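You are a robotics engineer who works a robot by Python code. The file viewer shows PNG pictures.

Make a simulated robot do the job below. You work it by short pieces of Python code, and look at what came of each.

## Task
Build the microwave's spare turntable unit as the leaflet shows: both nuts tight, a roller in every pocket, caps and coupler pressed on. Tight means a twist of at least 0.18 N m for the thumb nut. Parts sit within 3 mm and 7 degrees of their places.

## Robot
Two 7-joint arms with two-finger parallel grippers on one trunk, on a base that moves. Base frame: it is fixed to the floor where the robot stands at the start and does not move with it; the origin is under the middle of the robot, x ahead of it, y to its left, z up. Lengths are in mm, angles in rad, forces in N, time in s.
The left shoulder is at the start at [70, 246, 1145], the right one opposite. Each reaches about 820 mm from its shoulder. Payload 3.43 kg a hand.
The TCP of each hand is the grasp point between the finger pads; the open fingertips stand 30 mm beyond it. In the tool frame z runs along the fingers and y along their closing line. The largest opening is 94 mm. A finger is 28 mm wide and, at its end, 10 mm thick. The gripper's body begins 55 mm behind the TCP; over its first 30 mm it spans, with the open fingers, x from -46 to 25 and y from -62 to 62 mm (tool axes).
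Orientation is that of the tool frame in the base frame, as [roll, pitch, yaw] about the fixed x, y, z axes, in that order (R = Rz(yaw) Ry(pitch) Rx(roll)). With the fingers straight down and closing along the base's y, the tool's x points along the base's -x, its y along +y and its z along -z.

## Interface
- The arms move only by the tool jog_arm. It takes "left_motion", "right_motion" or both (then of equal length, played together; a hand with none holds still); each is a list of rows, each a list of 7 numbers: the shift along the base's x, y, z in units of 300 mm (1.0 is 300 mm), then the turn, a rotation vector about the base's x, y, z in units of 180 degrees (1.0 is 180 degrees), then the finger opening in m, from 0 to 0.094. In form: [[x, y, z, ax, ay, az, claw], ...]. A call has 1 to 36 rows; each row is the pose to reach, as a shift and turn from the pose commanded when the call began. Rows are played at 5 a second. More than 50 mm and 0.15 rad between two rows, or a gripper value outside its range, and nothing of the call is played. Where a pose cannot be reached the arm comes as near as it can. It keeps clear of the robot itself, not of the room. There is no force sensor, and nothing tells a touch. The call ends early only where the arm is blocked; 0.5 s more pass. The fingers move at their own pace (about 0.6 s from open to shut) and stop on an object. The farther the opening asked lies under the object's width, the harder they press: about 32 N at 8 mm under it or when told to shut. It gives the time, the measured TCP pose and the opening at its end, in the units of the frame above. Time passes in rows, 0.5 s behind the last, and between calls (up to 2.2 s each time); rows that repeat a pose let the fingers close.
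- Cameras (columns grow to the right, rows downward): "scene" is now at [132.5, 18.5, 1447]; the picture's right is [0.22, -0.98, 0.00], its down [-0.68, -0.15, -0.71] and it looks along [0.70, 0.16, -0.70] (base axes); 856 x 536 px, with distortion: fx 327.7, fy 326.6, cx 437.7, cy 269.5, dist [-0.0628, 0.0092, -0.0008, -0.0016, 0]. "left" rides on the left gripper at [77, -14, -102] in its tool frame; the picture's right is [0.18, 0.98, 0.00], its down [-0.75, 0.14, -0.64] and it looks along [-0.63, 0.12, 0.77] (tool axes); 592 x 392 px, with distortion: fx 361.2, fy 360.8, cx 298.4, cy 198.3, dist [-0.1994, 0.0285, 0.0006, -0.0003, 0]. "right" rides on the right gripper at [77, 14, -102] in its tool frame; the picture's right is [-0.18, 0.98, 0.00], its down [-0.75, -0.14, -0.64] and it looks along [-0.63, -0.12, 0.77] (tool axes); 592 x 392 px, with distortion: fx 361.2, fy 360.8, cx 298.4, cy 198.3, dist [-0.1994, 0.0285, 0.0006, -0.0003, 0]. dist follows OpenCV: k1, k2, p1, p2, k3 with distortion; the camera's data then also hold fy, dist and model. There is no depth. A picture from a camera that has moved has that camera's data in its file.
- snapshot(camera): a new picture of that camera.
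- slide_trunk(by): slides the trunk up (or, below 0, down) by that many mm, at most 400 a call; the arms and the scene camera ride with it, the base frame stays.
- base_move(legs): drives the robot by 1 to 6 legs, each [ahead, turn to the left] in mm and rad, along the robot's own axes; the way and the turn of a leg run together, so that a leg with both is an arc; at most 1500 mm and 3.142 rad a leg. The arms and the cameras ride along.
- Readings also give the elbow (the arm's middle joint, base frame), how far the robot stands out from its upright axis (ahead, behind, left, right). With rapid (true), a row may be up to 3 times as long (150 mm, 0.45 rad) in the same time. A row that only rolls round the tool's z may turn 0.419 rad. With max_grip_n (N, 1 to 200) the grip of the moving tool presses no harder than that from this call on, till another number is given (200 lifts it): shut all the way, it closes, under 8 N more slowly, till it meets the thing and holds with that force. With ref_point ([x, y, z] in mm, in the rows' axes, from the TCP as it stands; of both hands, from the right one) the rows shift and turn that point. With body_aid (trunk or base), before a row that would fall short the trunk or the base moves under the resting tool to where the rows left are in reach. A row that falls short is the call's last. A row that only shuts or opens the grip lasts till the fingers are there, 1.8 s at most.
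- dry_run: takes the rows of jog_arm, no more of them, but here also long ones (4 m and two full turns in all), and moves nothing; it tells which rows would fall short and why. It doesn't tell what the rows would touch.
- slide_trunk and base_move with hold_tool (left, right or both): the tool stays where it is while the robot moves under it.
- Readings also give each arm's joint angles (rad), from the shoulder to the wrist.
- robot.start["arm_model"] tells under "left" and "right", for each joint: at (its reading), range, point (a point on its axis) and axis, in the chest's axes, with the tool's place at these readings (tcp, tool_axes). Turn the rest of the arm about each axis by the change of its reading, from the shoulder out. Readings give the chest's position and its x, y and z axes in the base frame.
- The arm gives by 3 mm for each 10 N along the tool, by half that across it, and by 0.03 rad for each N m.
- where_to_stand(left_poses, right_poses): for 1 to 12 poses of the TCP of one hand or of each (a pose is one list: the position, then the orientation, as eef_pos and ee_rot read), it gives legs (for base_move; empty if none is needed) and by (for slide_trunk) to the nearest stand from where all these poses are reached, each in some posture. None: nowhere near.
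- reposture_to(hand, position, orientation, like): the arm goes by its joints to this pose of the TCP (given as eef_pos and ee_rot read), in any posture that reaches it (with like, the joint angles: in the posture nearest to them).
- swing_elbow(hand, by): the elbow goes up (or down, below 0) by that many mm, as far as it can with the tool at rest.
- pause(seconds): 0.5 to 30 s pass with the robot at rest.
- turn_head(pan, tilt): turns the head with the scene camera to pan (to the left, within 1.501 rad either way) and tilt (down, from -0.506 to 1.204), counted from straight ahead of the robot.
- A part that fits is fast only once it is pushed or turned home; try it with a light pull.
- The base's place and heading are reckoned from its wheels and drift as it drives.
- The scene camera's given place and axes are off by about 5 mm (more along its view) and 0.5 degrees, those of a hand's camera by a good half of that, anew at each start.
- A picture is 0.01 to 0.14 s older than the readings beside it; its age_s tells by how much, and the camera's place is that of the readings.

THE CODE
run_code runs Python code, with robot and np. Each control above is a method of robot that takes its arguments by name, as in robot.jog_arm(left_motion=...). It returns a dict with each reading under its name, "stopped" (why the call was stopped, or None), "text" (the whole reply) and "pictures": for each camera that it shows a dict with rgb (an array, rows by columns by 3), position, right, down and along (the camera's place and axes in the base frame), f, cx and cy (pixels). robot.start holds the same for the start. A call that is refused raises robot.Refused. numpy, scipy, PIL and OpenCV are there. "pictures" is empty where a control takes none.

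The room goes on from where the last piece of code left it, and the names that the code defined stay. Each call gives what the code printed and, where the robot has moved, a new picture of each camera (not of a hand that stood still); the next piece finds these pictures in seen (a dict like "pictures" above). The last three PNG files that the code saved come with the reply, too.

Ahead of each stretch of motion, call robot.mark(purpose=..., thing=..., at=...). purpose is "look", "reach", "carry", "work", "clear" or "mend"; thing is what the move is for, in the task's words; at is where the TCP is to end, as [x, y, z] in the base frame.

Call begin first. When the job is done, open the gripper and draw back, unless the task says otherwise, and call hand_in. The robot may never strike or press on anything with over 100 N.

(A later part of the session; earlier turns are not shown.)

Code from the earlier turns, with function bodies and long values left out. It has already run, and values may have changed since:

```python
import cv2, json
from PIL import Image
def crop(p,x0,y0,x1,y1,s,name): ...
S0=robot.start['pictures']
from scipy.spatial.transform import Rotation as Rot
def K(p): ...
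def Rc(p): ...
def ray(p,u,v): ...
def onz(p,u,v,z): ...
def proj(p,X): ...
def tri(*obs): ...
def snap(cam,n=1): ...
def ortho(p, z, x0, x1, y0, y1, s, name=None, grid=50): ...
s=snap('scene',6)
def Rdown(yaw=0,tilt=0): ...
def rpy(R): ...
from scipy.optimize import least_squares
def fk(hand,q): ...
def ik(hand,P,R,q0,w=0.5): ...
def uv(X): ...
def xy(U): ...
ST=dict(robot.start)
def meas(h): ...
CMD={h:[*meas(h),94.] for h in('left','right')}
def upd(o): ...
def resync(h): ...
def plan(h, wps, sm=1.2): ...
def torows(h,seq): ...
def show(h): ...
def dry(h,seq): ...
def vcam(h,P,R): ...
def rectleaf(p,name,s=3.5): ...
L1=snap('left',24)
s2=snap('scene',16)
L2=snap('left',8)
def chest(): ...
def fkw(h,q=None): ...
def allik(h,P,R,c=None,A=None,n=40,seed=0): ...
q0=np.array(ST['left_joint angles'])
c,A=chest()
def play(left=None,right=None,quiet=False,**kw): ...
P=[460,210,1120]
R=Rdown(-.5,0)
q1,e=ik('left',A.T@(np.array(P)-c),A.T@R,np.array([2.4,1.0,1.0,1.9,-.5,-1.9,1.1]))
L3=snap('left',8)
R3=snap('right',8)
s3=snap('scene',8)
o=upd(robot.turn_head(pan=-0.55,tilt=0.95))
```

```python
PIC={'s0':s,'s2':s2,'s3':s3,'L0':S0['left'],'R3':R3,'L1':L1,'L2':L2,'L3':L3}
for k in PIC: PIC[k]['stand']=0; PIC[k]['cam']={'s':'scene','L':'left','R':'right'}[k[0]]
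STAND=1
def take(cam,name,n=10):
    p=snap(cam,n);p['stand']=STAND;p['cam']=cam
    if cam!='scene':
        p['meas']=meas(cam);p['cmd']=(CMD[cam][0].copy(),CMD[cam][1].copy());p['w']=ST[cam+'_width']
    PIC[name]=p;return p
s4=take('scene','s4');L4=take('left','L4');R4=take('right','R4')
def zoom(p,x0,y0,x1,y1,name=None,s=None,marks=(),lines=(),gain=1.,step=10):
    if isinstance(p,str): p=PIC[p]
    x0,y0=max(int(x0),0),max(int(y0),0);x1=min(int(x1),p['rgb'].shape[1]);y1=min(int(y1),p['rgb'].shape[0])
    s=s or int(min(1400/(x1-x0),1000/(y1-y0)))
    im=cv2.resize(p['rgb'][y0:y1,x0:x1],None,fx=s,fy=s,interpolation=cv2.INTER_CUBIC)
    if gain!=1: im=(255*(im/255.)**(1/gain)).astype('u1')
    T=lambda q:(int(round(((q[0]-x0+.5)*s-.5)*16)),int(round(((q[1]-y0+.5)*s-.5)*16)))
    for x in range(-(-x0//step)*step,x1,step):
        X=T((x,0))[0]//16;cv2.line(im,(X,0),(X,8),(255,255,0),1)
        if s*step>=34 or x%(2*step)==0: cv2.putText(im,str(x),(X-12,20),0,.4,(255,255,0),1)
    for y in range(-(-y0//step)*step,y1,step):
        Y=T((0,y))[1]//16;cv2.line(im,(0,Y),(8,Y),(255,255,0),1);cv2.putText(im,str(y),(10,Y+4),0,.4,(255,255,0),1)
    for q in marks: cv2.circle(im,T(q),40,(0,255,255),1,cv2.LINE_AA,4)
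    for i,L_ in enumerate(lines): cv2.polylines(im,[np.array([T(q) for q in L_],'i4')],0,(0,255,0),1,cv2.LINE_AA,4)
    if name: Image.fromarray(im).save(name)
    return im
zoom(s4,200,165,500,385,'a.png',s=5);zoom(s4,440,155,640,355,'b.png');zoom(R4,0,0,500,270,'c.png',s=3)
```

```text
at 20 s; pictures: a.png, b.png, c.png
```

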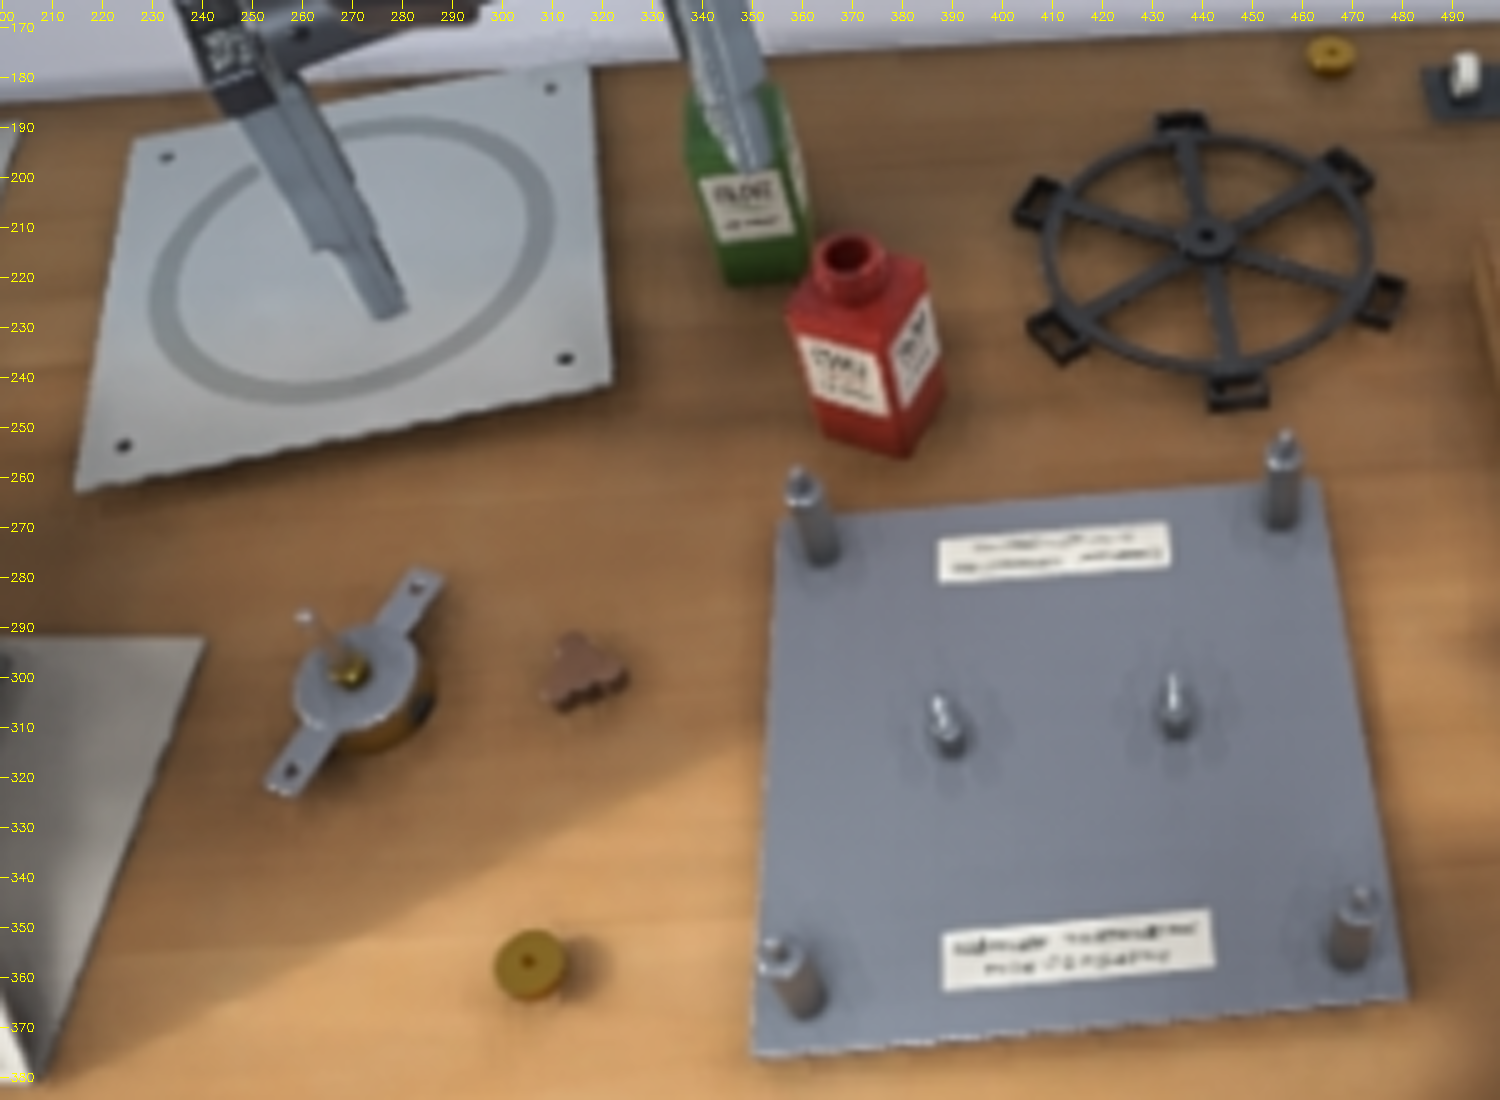

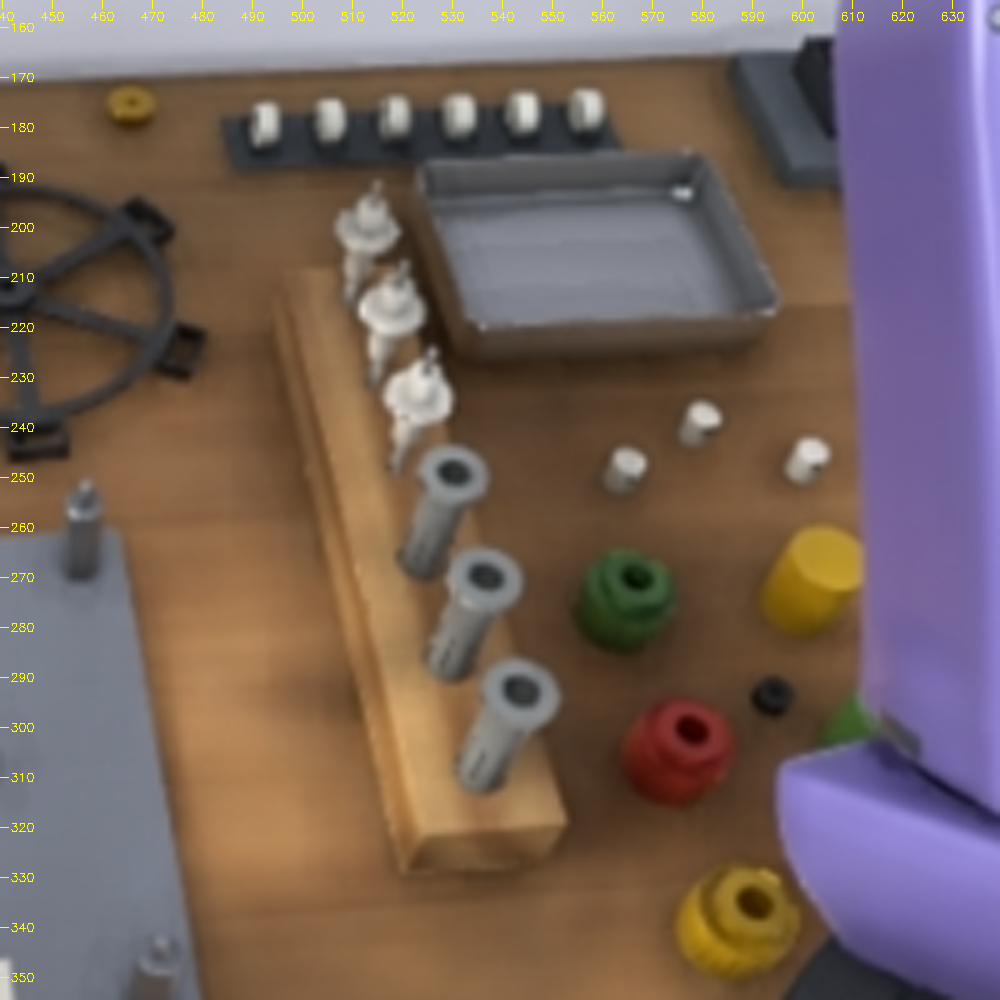

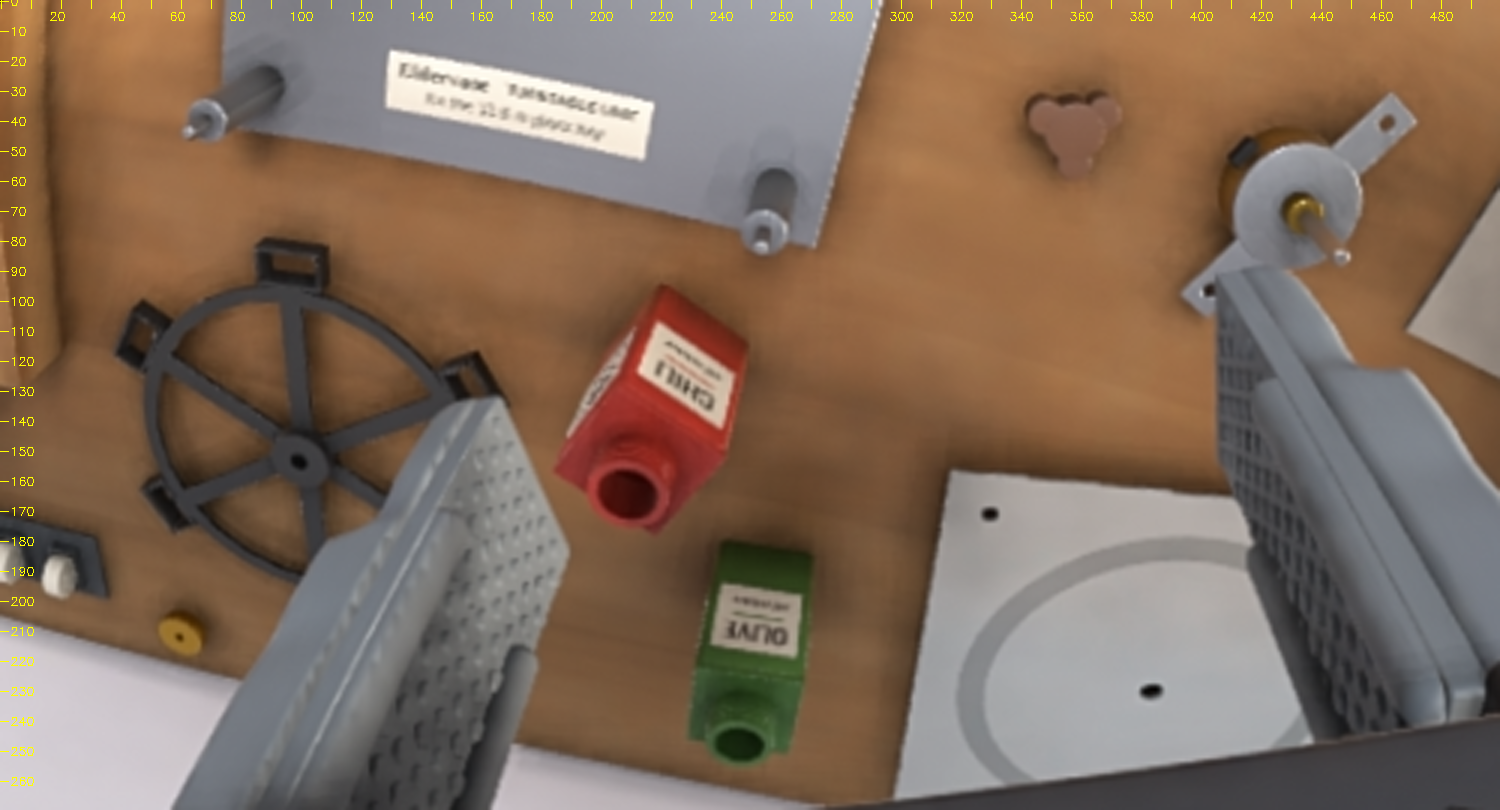

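```python
from scipy.ndimage import gaussian_filter,map_coordinates
OBS={};PTS={};KIND={}
def gray(p): return p['rgb'].astype('f4').mean(2)
def dark(p,u,v,r=3,sign=1):
    g=gaussian_filter(gray(p),.8)*sign;u0,v0=int(round(u)),int(round(v))
    w=g[v0-r:v0+r+1,u0-r:u0+r+1];j,i=np.unravel_index(w.argmin(),w.shape);u0+=i-r;v0+=j-r
    w=g[v0-4:v0+5,u0-4:u0+5];yy,xx=np.mgrid[-4:5,-4:5];rr=np.hypot(xx,yy)
    bg=np.percentile(w[(rr>2.4)&(rr<4.1)],30);ww=np.clip(w.min()+.7*(bg-w.min())-w,0,None)*(rr<3.6)
    return u0+(ww*xx).sum()/ww.sum(),v0+(ww*yy).sum()/ww.sum()
def corn(p,u,v,w=4):
    c=cv2.cornerSubPix(gray(p),np.array([[[u,v]]],'f4'),(w,w),(-1,-1),(3,50,.001));return tuple(c[0,0].astype(float))
def add(pic,name,u,v,kind=None,sig=.5):
    p=PIC[pic]
    if kind: KIND[name]=kind
    if kind=='d': u,v=dark(p,u,v,2)
    if kind=='c': u,v=corn(p,u,v,3)
    OBS[pic,name]=(u,v,sig)
def addz(pic,x0,y0,s_,d):
    for n,(X,Y,*k) in d.items(): add(pic,n,x0+(X+.5)/s_-.5,y0+(Y+.5)/s_-.5,*k)
CAL={c:np.zeros(6) for c in('scene','left','right')};STO={};PE={}
NOM={'left':np.array([77,-14,-102.]),'right':np.array([77,14,-102.])}
def basepose(p):
    pos=np.array(p['position'],float);U,_,V=np.linalg.svd(Rc(p));R=U@V
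    if 'meas' in p: pos=(pos+p['meas'][0]+p['meas'][1]@NOM[p['cam']])/2
    return pos,R
def pose(p,cal,sto,pe):
    if '_bp' not in p: p['_bp']=basepose(p)
    pos,R=p['_bp']
    pos=pos+R@cal[:3]+pe[:3];R=Rot.from_rotvec(pe[3:]).as_matrix()@R@Rot.from_rotvec(cal[3:]).as_matrix()
    Z=Rot.from_euler('z',sto[2]).as_matrix();c0=np.array([400,200,0.])
    return Z@(pos-c0)+c0+np.r_[sto[:2],0],Z@R
def C(name):
    p=PIC[name];pos,R=pose(p,CAL[p['cam']],STO.get(p['stand'],np.zeros(3)),PE.get(name,np.zeros(6)))
    q=dict(p);q.update(position=pos,right=R[:,0],down=R[:,1],along=R[:,2]);return q
def pj(p,pos,R,X):
    Q=(np.atleast_2d(X)-pos)@R;a=Q[:,0]/Q[:,2];b=Q[:,1]/Q[:,2];r2=a*a+b*b;k1,k2,p1,p2,_=p['dist'];f=1+k1*r2+k2*r2*r2
    return np.c_[(a*f+2*p1*a*b+p2*(r2+2*a*a))*p['f']+p['cx'],(b*f+p1*(r2+2*b*b)+2*p2*a*b)*p['fy']+p['cy']]
SAMEZ=[];EXTRA=[]
def BA(verbose=True):
    from collections import Counter
    cnt=Counter(n for _,n in OBS);names=[n for n in cnt if cnt[n]>1]
    for n in names:
        if n not in PTS: PTS[n]=tri(*[(C(k),u,v) for (k,m),(u,v,_) in OBS.items() if m==n])[0]
    pics=sorted({k for k,n in OBS if n in names});stands=sorted({PIC[k]['stand'] for k in pics}-{STAND});cams=list(CAL)
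    x0=np.concatenate([CAL[c] for c in cams]+[STO.get(t,np.zeros(3)) for t in stands]+[PE.get(k,np.zeros(6)) for k in pics]+[PTS[n] for n in names])
    i1=18;i2=i1+3*len(stands);i3=i2+6*len(pics)
    by={k:([names.index(n) for (kk,n) in OBS if kk==k and n in names],np.array([OBS[kk,n] for (kk,n) in OBS if kk==k and n in names])) for k in pics}
    def f(x,det=False):
        cal=dict(zip(cams,x[:18].reshape(3,6)));sto=dict(zip(stands,x[i1:i2].reshape(-1,3)));pe=x[i2:i3].reshape(-1,6);X=x[i3:].reshape(-1,3);r=[];D={}
        for k,e in zip(pics,pe):
            p=PIC[k];pos,R=pose(p,cal[p['cam']],sto.get(p['stand'],np.zeros(3)),e);ix,ob=by[k]
            d=pj(p,pos,R,X[ix])-ob[:,:2];D[k]=d;z=(d/ob[:,2:]).ravel();r.append(np.sign(z)*np.sqrt(8*(np.sqrt(1+z*z/4)-1)))
            r.append(e/np.array([.7]*3+[.0015]*3))
        for c_ in cams: r.append(cal[c_]/(np.array([5,5,8,.009,.009,.009])*(1 if c_=='scene' else .6)))
        for t in stands: r.append(sto[t]/np.array([20,20,.03]))
        for g in SAMEZ:
            z=np.array([X[names.index(n),2] for n in g if n in names])
            if len(z)>1: r.append((z-z.mean())/.15)
        return (D,cal,sto,pe,X) if det else np.concatenate(r)
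    sc=np.concatenate([[1,1,1,.002,.002,.002]*3,[1,1,.002]*len(stands),[1,1,1,.002,.002,.002]*len(pics),[1]*3*len(names)])
    s_=least_squares(f,x0,x_scale=sc,max_nfev=15);D,cal,sto,pe,X=f(s_.x,True)
    CAL.update(cal);STO.update(sto);PE.update(dict(zip(pics,pe)));PTS.update(dict(zip(names,X)))
    sd=np.sqrt(np.diag(np.linalg.inv(s_.jac.T@s_.jac)))
    if verbose:
        for i,c_ in enumerate(cams): print(c_,(cal[c_]*[1,1,1,1e3,1e3,1e3]).round(1),'+-',(sd[6*i:6*i+6]*[1,1,1,1e3,1e3,1e3]).round(1))
        print('stands',sto)
        for k in pics:
            bad=[(names[i],d.round(1).tolist()) for i,d in zip(by[k][0],D[k]) if np.hypot(*d)>1.3]
            if verbose==2 or bad or k in pics[-0:0]: print(k,len(D[k]),'rms %.2f'%np.sqrt((D[k]**2).mean()),(PE[k]*[1,1,1,1e3,1e3,1e3]).round(1),bad)
    global SD;SD=dict(zip(names,sd[i3:].reshape(-1,3)))
addz('s4',200,165,5,dict(bBL=(780,520,'c'),bBR=(1320,479,'c'),bFR=(1410,997,'c'),bFL=(750,1058,'c'),fBL=(937,541,'c'),fBR=(1167,522,'c'),fFR=(1171,567,'c'),fFL=(938,584,'c'),
 nBL=(942,931,'c'),nBR=(1211,909,'c'),nFR=(1216,966,'c'),nFL=(943,991,'c'),nut1=(528,961,'d'),nut2=(1331,52,'d'),mB=(416,588,'d'),mF=(291,771,'d'),hFL=(123,446,'d'),hFR=(566,358,'d'),hBL=(167,157,'d'),hBR=(550,88,'d'),ring=(1207,235,'d')))
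addz('R4',0,0,3,dict(bBL=(816,247,'c'),fBL=(644,160,'c'),fFL=(654,103,'c'),fFR=(390,50,'c'),fBR=(385,106,'c'),hFR=(990,513,'d'),hC=(1151,691,'d'),mF=(1387,122,'d'),mB=(1210,290,'d'),ring=(298,461,'d'),nut2=(179,636,'d')))
addz('L0',0,0,2.5,dict(bFL=(981,95,'c'),bFR=(417,123,'c'),nFL=(816,139,'c'),nBL=(817,189,'c'),nFR=(579,150,'c'),nBR=(585,200,'c'),fFL=(814,473,'c'),fBL=(812,505,'c'),fFR=(627,478,'c'),fBR=(632,511,'c'),nut1=(1155,195,'d'),mF=(1308,363,'d'),mB=(1208,489,'d'),hFL=(1366,590,'d')))
SAMEZ=[['bBL','bBR','bFR','bFL','fBL','fBR','fFR','fFL','nBL','nBR','nFR','nFL'],['hFL','hFR','hBL','hBR','hC'],['mB','mF'],['nut1','nut2']]
BA(2)
for n in PTS: print(n,PTS[n].round(1),SD[n].round(1))
def overlay(k,name,box=None,**kw):
    p=C(k);H,W=p['rgb'].shape[:2];box=box or (0,0,W,H)
    return zoom(p,*box,name,marks=[proj(p,X) for X in PTS.values() if (X-p['position'])@p['along']>.55*np.linalg.norm(X-p['position'])],**kw)
overlay('L3','a.png',(250,0,592,280));overlay('L4','b.png',(0,0,300,260));overlay('L2','c.png',(150,100,420,280))
```

```text
scene [-0.4  1.5  0.4  2.   7.9  3.5] +- [4.  3.5 6.8 5.  5.4 5. ]
left [ 0.1  0.3 -1.  -2.1 -0.9 -0.9] +- [3.  2.8 3.8 4.5 4.8 4.9]
right [-0.4  0.1  0.8  3.2  5.1  0.5] +- [2.7 2.7 3.8 5.  4.7 4.6]
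stands {0: array([-0.919,  6.258,  0.005])}
L0 14 rms 0.20 [-0.   0.   0.  -0.1 -0.2  0. ] []
R4 10 rms 0.16 [ 0.  -0.  -0.   0.2  0.4  0.2] []
s4 18 rms 0.61 [-0.   0.  -0.  -0.1 -0.1 -0.2] [('bFR', [-0.6, -1.3]), ('mB', [-2.3, -1.7])]
bBL [723.8 439.6 862.1] [ 6.2  4.2 10.2]
bFR [548.7 161.  862.1] [ 3.8  5.3 10.2]
bFL [496.4 386.7 862.1] [ 3.6  3.6 10.2]
fBL [721.6 369.2 862.1] [ 6.2  3.5 10.2]
fBR [743.5 274.6 862.1] [ 6.6  3.8 10.2]
fFR [722.7 269.8 862.1] [ 6.2  3.8 10.2]
fFL [700.8 364.7 862.1] [ 5.8  3.5 10.2]
nBL [550.5 329.5 862.1] [ 3.7  3.3 10.2]
nBR [572.8 235.4 862.1] [ 3.9  4.  10.2]
nFR [551.6 230.1 862.1] [ 3.8  4.1 10.2]
nFL [529.7 325.  862.1] [ 3.6  3.3 10.2]
nut1 [518.4 475.9 863.6] [ 3.8  5.8 11.7]
nut2 [1060.   229.1  863.6] [15.3  5.2 11.7]
mB [660.3 572.9 874.7] [ 5.2  6.8 10.2]
mF [574.2 589.1 874.7] [ 4.   7.1 10.2]
hFL [713.2 734.2 876.3] [ 7.3 11.7 11.4]
hFR [788.  554.7 876.3] [ 8.4  7.  11.4]
ring [907.  278.9 872.9] [10.9  4.1 11. ]
at 20 s; pictures: a.png, b.png, c.png
```

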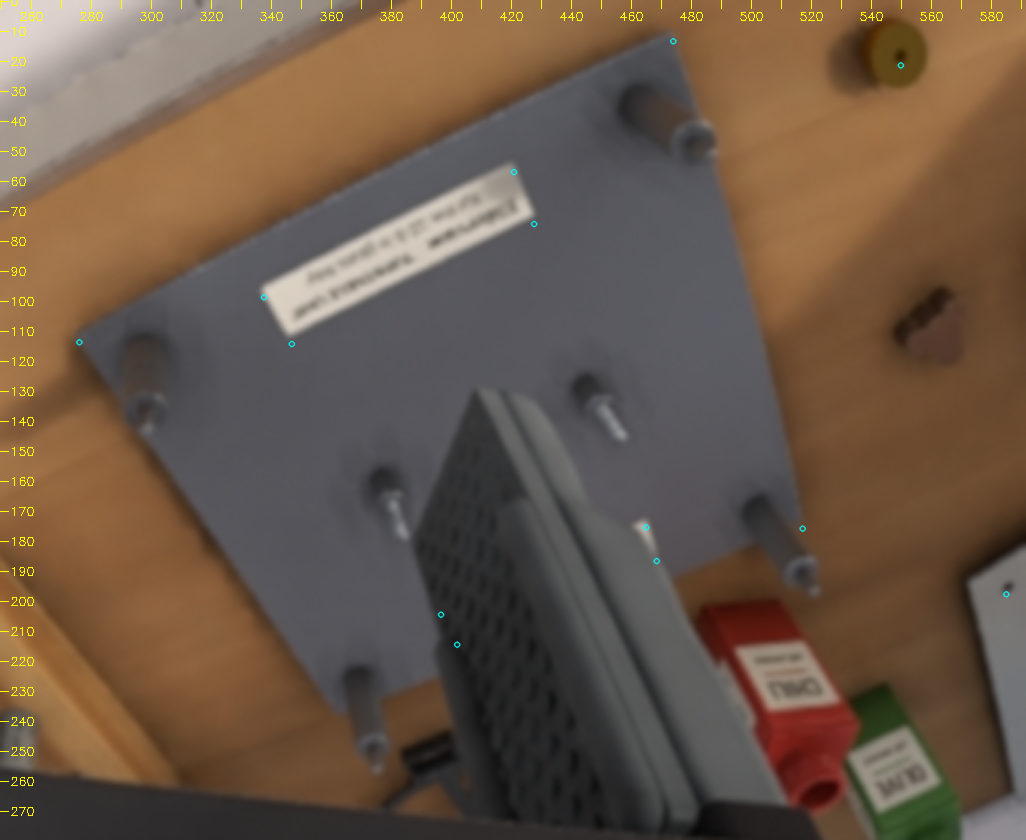

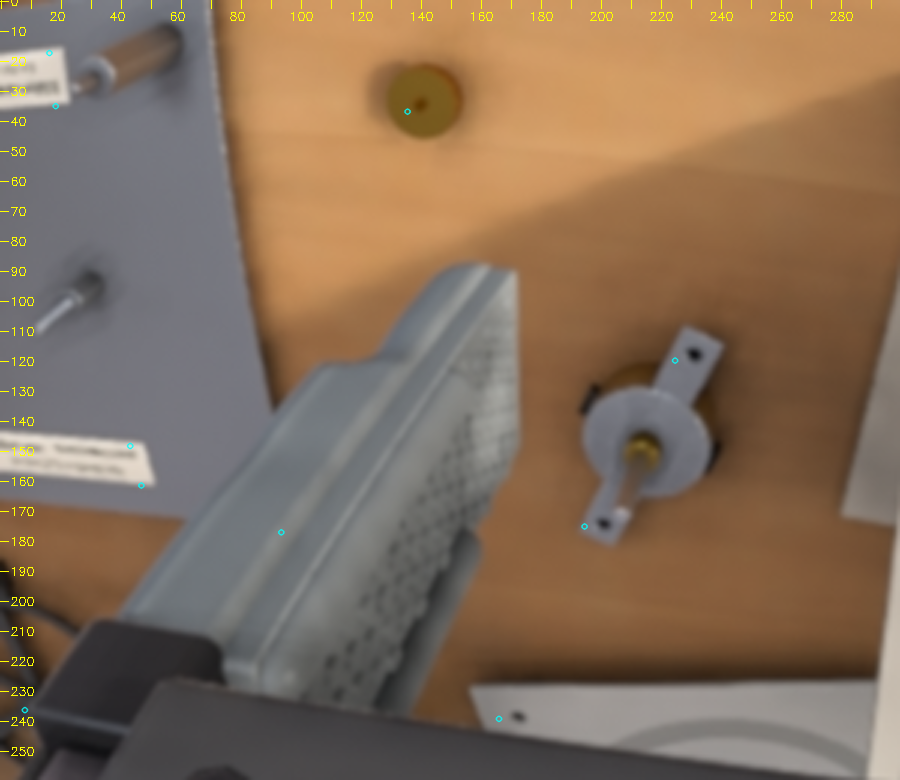

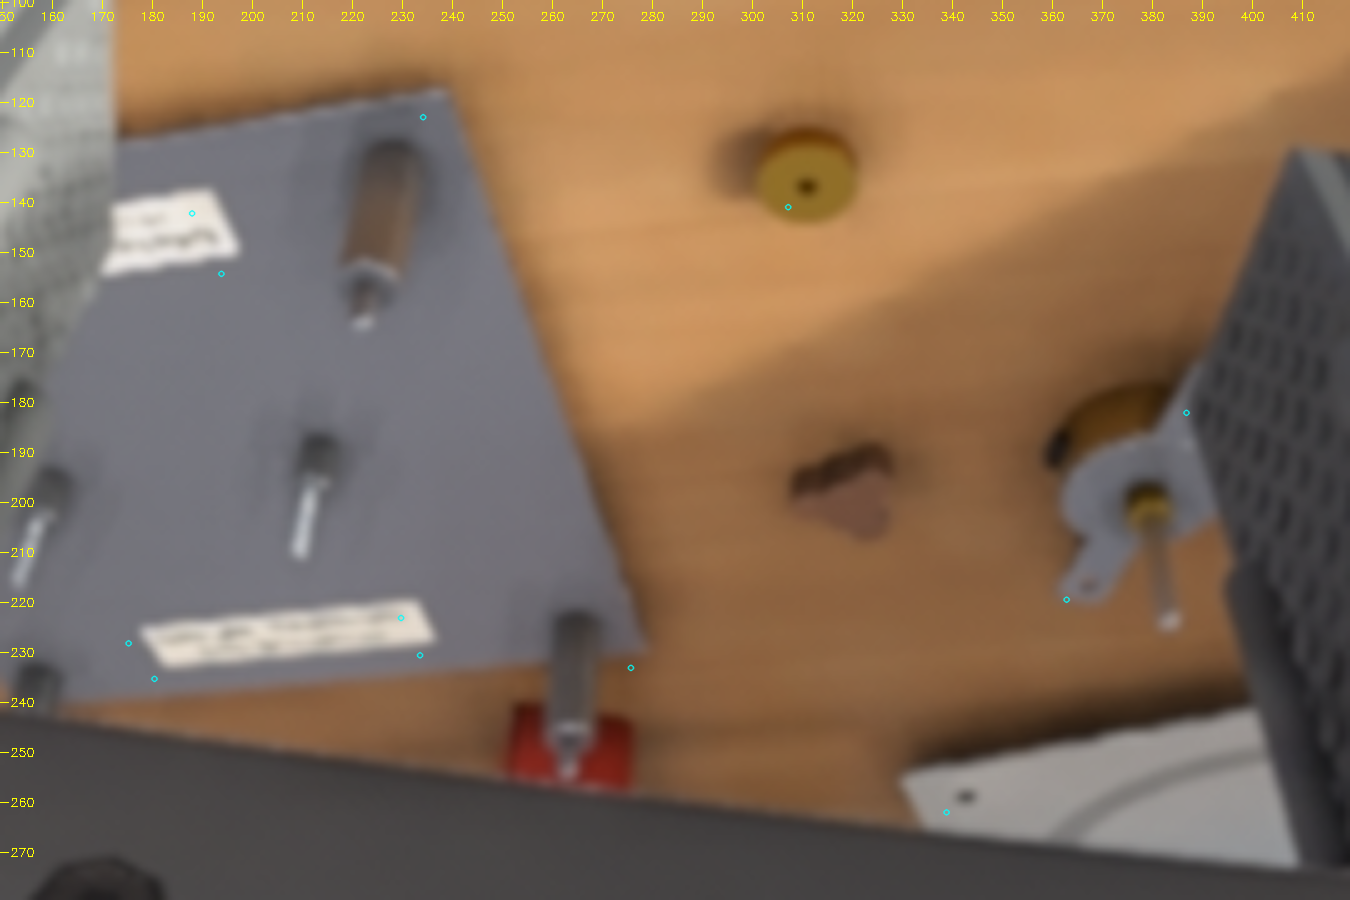

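```python
addz('L3',250,0,3,dict(bFL=(673,31,'c'),bFR=(77,334,'c'),nFL=(513,163,'c'),nBL=(535,215,'c'),nFR=(260,289,'c'),nBR=(289,336,'c'),nut1=(900,55,'d'),hFR=(1008,587,'d')))
addz('L4',0,0,3,dict(nFL=(64,47,'c'),nBL=(70,101,'c'),fFL=(145,443,'c'),fBL=(157,485,'c'),nut1=(420,104,'d'),mF=(694,354,'d'),mB=(604,524,'d'),hFR=(518,716,'d')))
addz('L2',150,100,5,dict(bFL=(448,88,'c'),bBL=(648,655,'c'),nFL=(214,189,'c'),nBL=(240,255,'c'),fFL=(417,598,'c'),fBL=(437,641,'c'),fFR=(139,627,'c'),fBR=(163,668,'c'),nut1=(807,186,'d'),mB=(1088,586,'d'),hFR=(965,797,'d')))
del OBS['s4','mB']
addz('R3',0,0,2.5,dict(bFR=(1233,116,'c'),nFR=(1362,114,'c'),nBR=(1365,156,'c'),fFR=(1368,400,'c'),fBR=(1369,429,'c'),sp1=(795,485,'d'),blue=(577,629,'d')))
add('L1','nut1',591-(450+735.5/6-.5),391-(210+977.5/6-.5),'d');add('L1','mF',591-(450+226.5/6-.5),391-(210+664.5/6-.5),'d')
addz('s2',180,0,8,dict(hFL=(163,561,'d'),hFR=(790,459,'d'),hBL=(225,178,'d'),hBR=(797,89,'d'),hC=(494,314,'d'),mF=(382,960,'d')))
addz('s2',350,0,7,dict(nut2=(563,72,'d'),ring=(346,287,'d')))
BA(2)
def auto(k,names,r=2.5):
    p=C(k)
    for n in names:
        u,v=proj(p,PTS[n]);add(k,n,u,v,KIND[n])
        if np.hypot(OBS[k,n][0]-u,OBS[k,n][1]-v)>r: print('drop',k,n,np.round(np.array(OBS[k,n][:2])-[u,v],1));del OBS[k,n]
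for k in('s0','s2'): auto(k,['bFL','bFR','bBR','fBL','fBR','fFR','fFL','nBL','nBR','nFR','nFL','nut1'])
BA(2)
for n in PTS: print(n,PTS[n].round(1),SD[n].round(1),uv(PTS[n]).round())
```

```text
scene [-0.9  0.1 -7.4 -0.8 11.5 -1.8] +- [2.6 2.7 2.5 3.1 3.4 2.7]
left [ 1.3  0.9  0.7 -1.6 -1.8  2.1] +- [1.6 1.9 2.2 2.6 2.4 2.3]
right [ 1.6  1.3  2.7  0.5  3.6 -2.1] +- [1.9 2.1 2.1 3.5 3.1 2.6]
stands {0: array([-2.262,  2.754,  0.011])}
L0 14 rms 0.21 [-0.5 -0.1 -0.  -0.6  0.8  0.4] []
L1 2 rms 0.13 [-0.1  0.1 -0.1  0.2  0.5  0.1] []
L2 11 rms 0.41 [ 0.2 -0.1  0.  -0.2 -0.4  0.2] [('bBL', [-1.4, -0.4])]
L3 8 rms 0.35 [ 0.3 -0.2  0.2 -0.5 -0.4 -0.7] []
L4 8 rms 0.16 [ 0.1  0.2 -0.1  0.7 -0.2 -0.1] []
R3 5 rms 0.59 [ 0.1  0.1 -0.1 -0.4  0.1 -0.2] [('bFR', [1.6, 0.6])]
R4 11 rms 0.33 [0.  0.  0.1 0.5 0.3 0.5] []
s2 8 rms 1.23 [ 0.1  0.2  0.  -0.3  0.5  0.2] [('mF', [-4.1, -2.1]), ('nut2', [-0.4, -1.3])]
s4 19 rms 0.37 [-0.1 -0.2 -0.   0.  -0.5 -0.3] []
Traceback (most recent call last):
  File "code18", line 16, in <module>
    for k in('s0','s2'): auto(k,['bFL','bFR','bBR','fBL','fBR','fFR','fFL','nBL','nBR','nFR','nFL','nut1'])
                         ~~~~^^^^^^^^^^^^^^^^^^^^^^^^^^^^^^^^^^^^^^^^^^^^^^^^^^^^^^^^^^^^^^^^^^^^^^^^^^^^^^
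  File "code18", line 14, in auto
    u,v=proj(p,PTS[n]);add(k,n,u,v,KIND[n])
               ~~~^^^
KeyError: 'bBR'
at 20 s; pictures: none, as the robot has not moved
```

```python
del OBS['s2','mF']
for k in('s0','s2'): auto(k,['bFL','bFR','fBL','fBR','fFR','fFL','nBL','nBR','nFR','nFL','nut1'])
add('s4','sp1',594,293,'d',1.)
BA(1)
for n in PTS: print(n,PTS[n].round(1),SD[n].round(1),uv(PTS[n]).round())
zoom('s3',470,10,660,180,'a.png');zoom('R3',160,90,440,290,'b.png')
ortho(C('s3'),848,560,1200,-420,160,2,'c.png');
```

```text
scene [-1.2  2.5 -4.9 -0.6 10.6 -1.3] +- [2.2 2.1 2.1 2.6 3.  2.4]
left [ 2.4  1.3  1.5  0.9 -3.3  1.2] +- [1.6 1.8 2.1 2.5 2.3 2.2]
right [ 2.   1.   3.6  3.3  4.5 -0.4] +- [1.8 2.  2.1 3.4 3.  2.6]
stands {0: array([-3.049,  2.836,  0.01 ])}
L0 14 rms 0.34 [-0.5 -0.   0.1 -0.5  0.7  0.5] [('bFR', [-0.9, -1.2])]
L2 11 rms 0.44 [ 0.4 -0.2  0.2 -0.6 -0.8  0.5] [('bBL', [-1.5, -0.2])]
s0 11 rms 0.38 [-0.1  0.1 -0.  -0.1  0.5  0.6] [('bFR', [-0.2, -1.5])]
s2 18 rms 0.65 [-0.1 -0.  -0.3 -0.3  0.3 -0.5] [('nut2', [-0.9, -2.1]), ('bFR', [-2.0, -1.7])]
s4 20 rms 0.39 [ 0.1 -0.1  0.3 -0.2 -0.9 -0.2] [('sp1', [0.4, -1.4])]
bBL [729.2 444.5 849.7] [2.1 1.9 2.5] [804. 288. 850.]
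bFR [549.6 156.  849.6] [1.7 1.7 2.5] [570.  42. 850.]
bFL [495.4 388.5 849.6] [1.6 1.6 2.5] [564. 281. 850.]
fBL [727.  371.6 849.7] [2.  1.8 2.5] [787. 217. 850.]
fBR [749.7 274.3 849.7] [2.  1.9 2.5] [790. 118. 850.]
fFR [728.5 269.2 849.7] [2.  1.9 2.5] [768. 117. 850.]
fFL [705.6 366.8 849.7] [1.9 1.8 2.5] [765. 217. 850.]
nBL [551.8 330.5 849.7] [1.6 1.6 2.5] [607. 213. 850.]
nBR [574.8 233.5 849.7] [1.7 1.7 2.5] [610. 113. 850.]
nFR [553.2 228.2 849.7] [1.7 1.7 2.5] [588. 112. 850.]
nFL [530.3 325.6 849.7] [1.6 1.6 2.5] [585. 212. 850.]
nut1 [517.7 479.5 853.1] [1.6 1.6 2.4] [604. 365. 853.]
nut2 [1071.9  227.7  853.1] [3.5 2.7 2.4] [1096.    7.  853.]
mB [663.9 581.3 862.7] [2.  1.8 2.4] [768. 436. 863.]
mF [575.  597.1 862.7] [1.8 1.7 2.4] [684. 469. 863.]
hFL [718.  747.1 862.1] [2.5 2.6 2.6] [854. 587. 862.]
hFR [796.1 563.5 862.1] [2.4 2.  2.6] [893. 391. 862.]
ring [917.9 278.8 860.6] [3.1 2.2 3.2] [955.  88. 861.]
hBL [902.2 824.4 862.1] [3.5 3.2 2.6] [1050.  626.  862.]
hBR [981.6 641.9 862.1] [3.6 2.8 2.6] [1091.  431.  862.]
hC [848.9 693.2 862.1] [2.8 2.6 2.6] [971. 508. 862.]
sp1 [735.7 -74.1 846.7] [5.1 2.6 6.2] [ 706. -221.  847.]
at 20 s; pictures: a.png, b.png, c.png
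```

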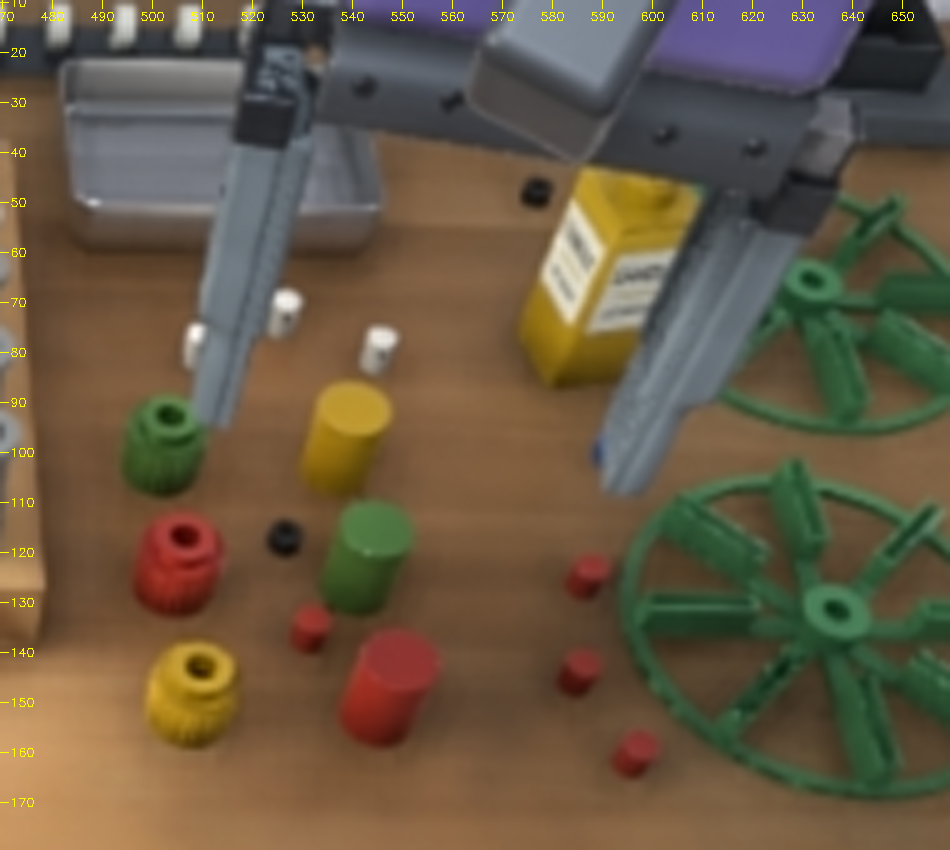

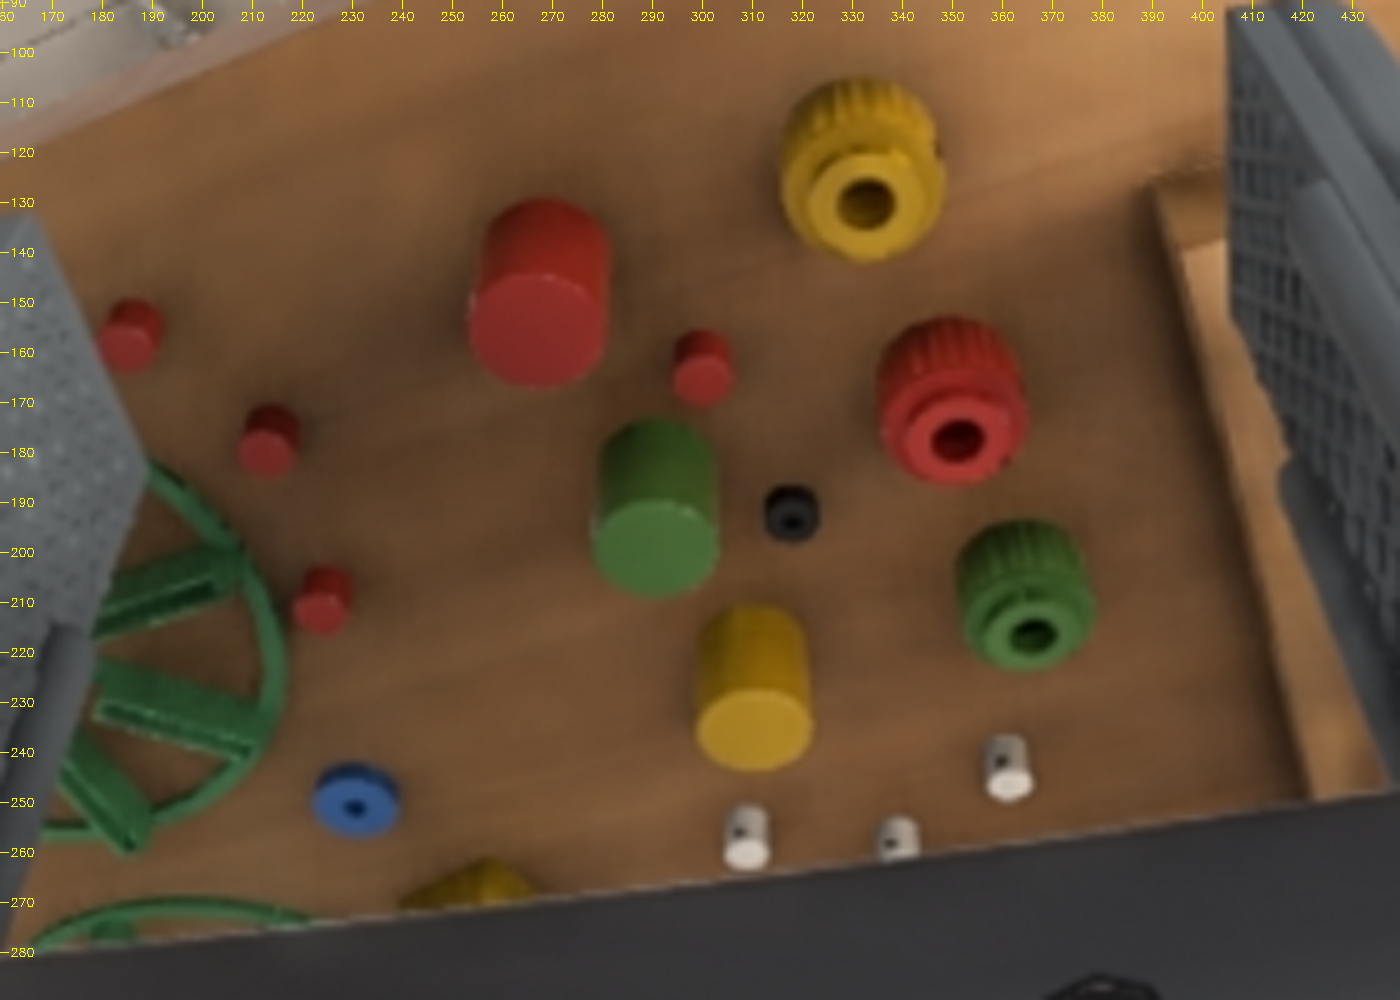

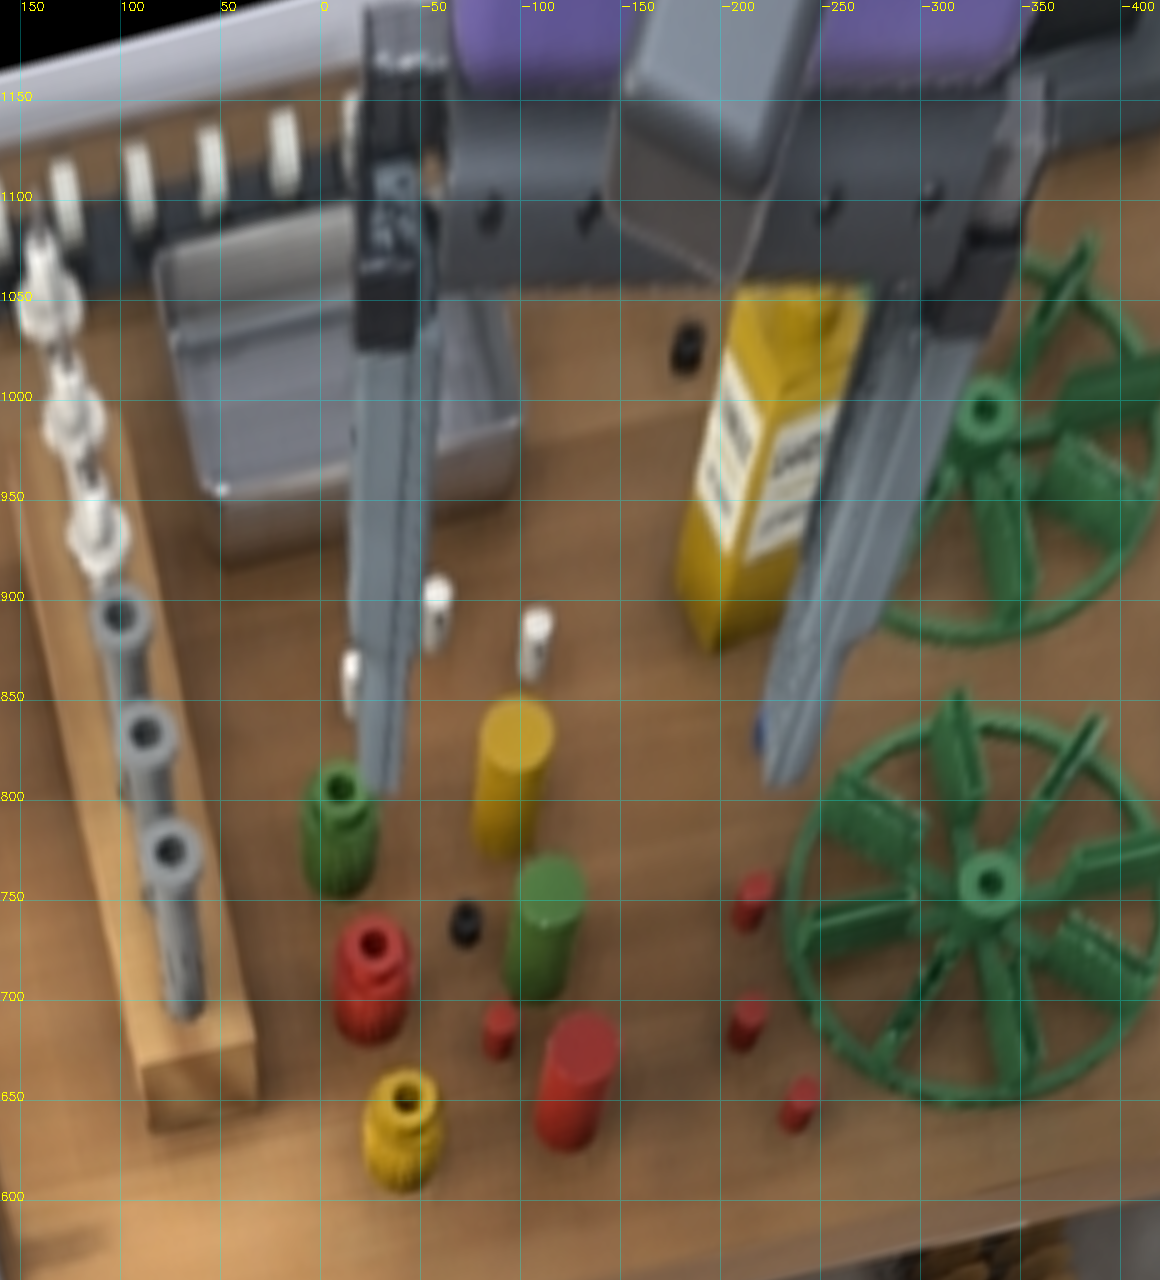

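```python
def tcam(h):
    # hand camera in the tool frame, with the fitted mounting error
    p=dict(S0[h]);R0=np.array([[.184,-.754,-.631],[.983,.141,.118],[0,-.642,.766]]) if h=='left' else np.array([[-.184,-.754,-.631],[.983,-.141,-.118],[0,-.642,.766]])
    U,_,V=np.linalg.svd(R0);R0=U@V;pos=NOM[h]+R0@CAL[h][:3];R=R0@Rot.from_rotvec(CAL[h][3:]).as_matrix()
    p.update(position=pos,right=R[:,0],down=R[:,1],along=R[:,2]);return p
def fingerlines(h,w):
    t=tcam(h);return [proj(t,[[14,sg*w/2,-20],[14,sg*w/2,30],[-14,sg*w/2,30],[-14,sg*w/2,-20]]) for sg in(1,-1)]+[proj(t,[[14,sg*w/2,30],[14,sg*(w/2+10),30],[14,sg*(w/2+10),0],[14,sg*(w/2+20),0]]) for sg in(1,-1)]
zoom('R4',60,70,520,290,'a.png',lines=fingerlines('right',94));zoom('L4',60,70,520,290,'b.png',lines=fingerlines('left',94))
print(tcam('right')['position'],tcam('left')['position'])
for n,(u,v,z) in dict(green=(290.5,199,885),yellow=(310.3,235,885),redk=(351,177,880),greenk=(366,216,880),sp1=(317.8,193.6,852),cap1=(299.8,165.5,860),cap2=(223.5,212,860),cap3=(212.8,180.5,860),cap4=(185,159,860),blue=(230.5,251,852)).items(): print(n,onz(C('R3'),u,v,z).round(1))
print(tri((C('R3'),310.3,235),(C('s3'),540.2,91)),tri((C('R3'),310.3,235),(C('s4'),604.3,265.8)),tri((C('R3'),351,177),(C('s4'),577.6,300)),tri((C('R3'),317.8,193.6),(C('s4'),594,292.5)))
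print('sp2',onz(C('s3'),576.6,47.5,849))
print('pump',tri((C('s3'),464,19),(C('s4'),514.6,191.5)),'bottle',tri((C('R4'),209.3,164.5),(C('s4'),369,215.3)))
seq=plan('right',[([700,150,1090],Rdown(.85),60),([735,-73,1040],Rdown(.95),40),([735,-73,965],None,None)]);print(len(seq),dry('right',seq))
```

```text
[ 73.617  15.435 -99.9  ] [  75.54   -11.241 -101.723]
green [ 706.8 -108.1  885. ]
yellow [777.4 -92.8 885. ]
redk [688.7 -27.1 880. ]
greenk [759.4 -11.7 880. ]
sp1 [730.8 -74.1 852. ]
cap1 [673.8 -90.  860. ]
cap2 [ 734.3 -212.2  860. ]
cap3 [ 676.9 -209.4  860. ]
cap4 [ 636.6 -234.7  860. ]
blue [ 825.4 -230.6  852. ]
(array([751.2, -87.7, 911.5]), [1.9, 1.9]) (array([793.6, -95.3, 872. ]), [2.3, 2.3]) (array([698.2, -26.9, 870.9]), [2.1, 2.1]) (array([737.4, -74.9, 847.1]), [2.1, 2.1])
sp2 [1026.079 -182.736  849.   ]
pump (array([929.3, 114.1, 935.5]), [3.3, 3.3]) bottle (array([797. , 414.6, 950.2]), [0.1, 0.1])
15 right hand would fall short: row 6, 7, 8, 9, 10, 11, 12, 13, 14, 15 (row 6: joint 7 at its end (1 is at the shoulder); short by 14.0 mm and 0.017 rad; another posture of the arm reaches the last pose; with body_aid the robot looks for a place from which the rows are in reach)
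at 20 s; pictures: scene, a.png, b.png
```

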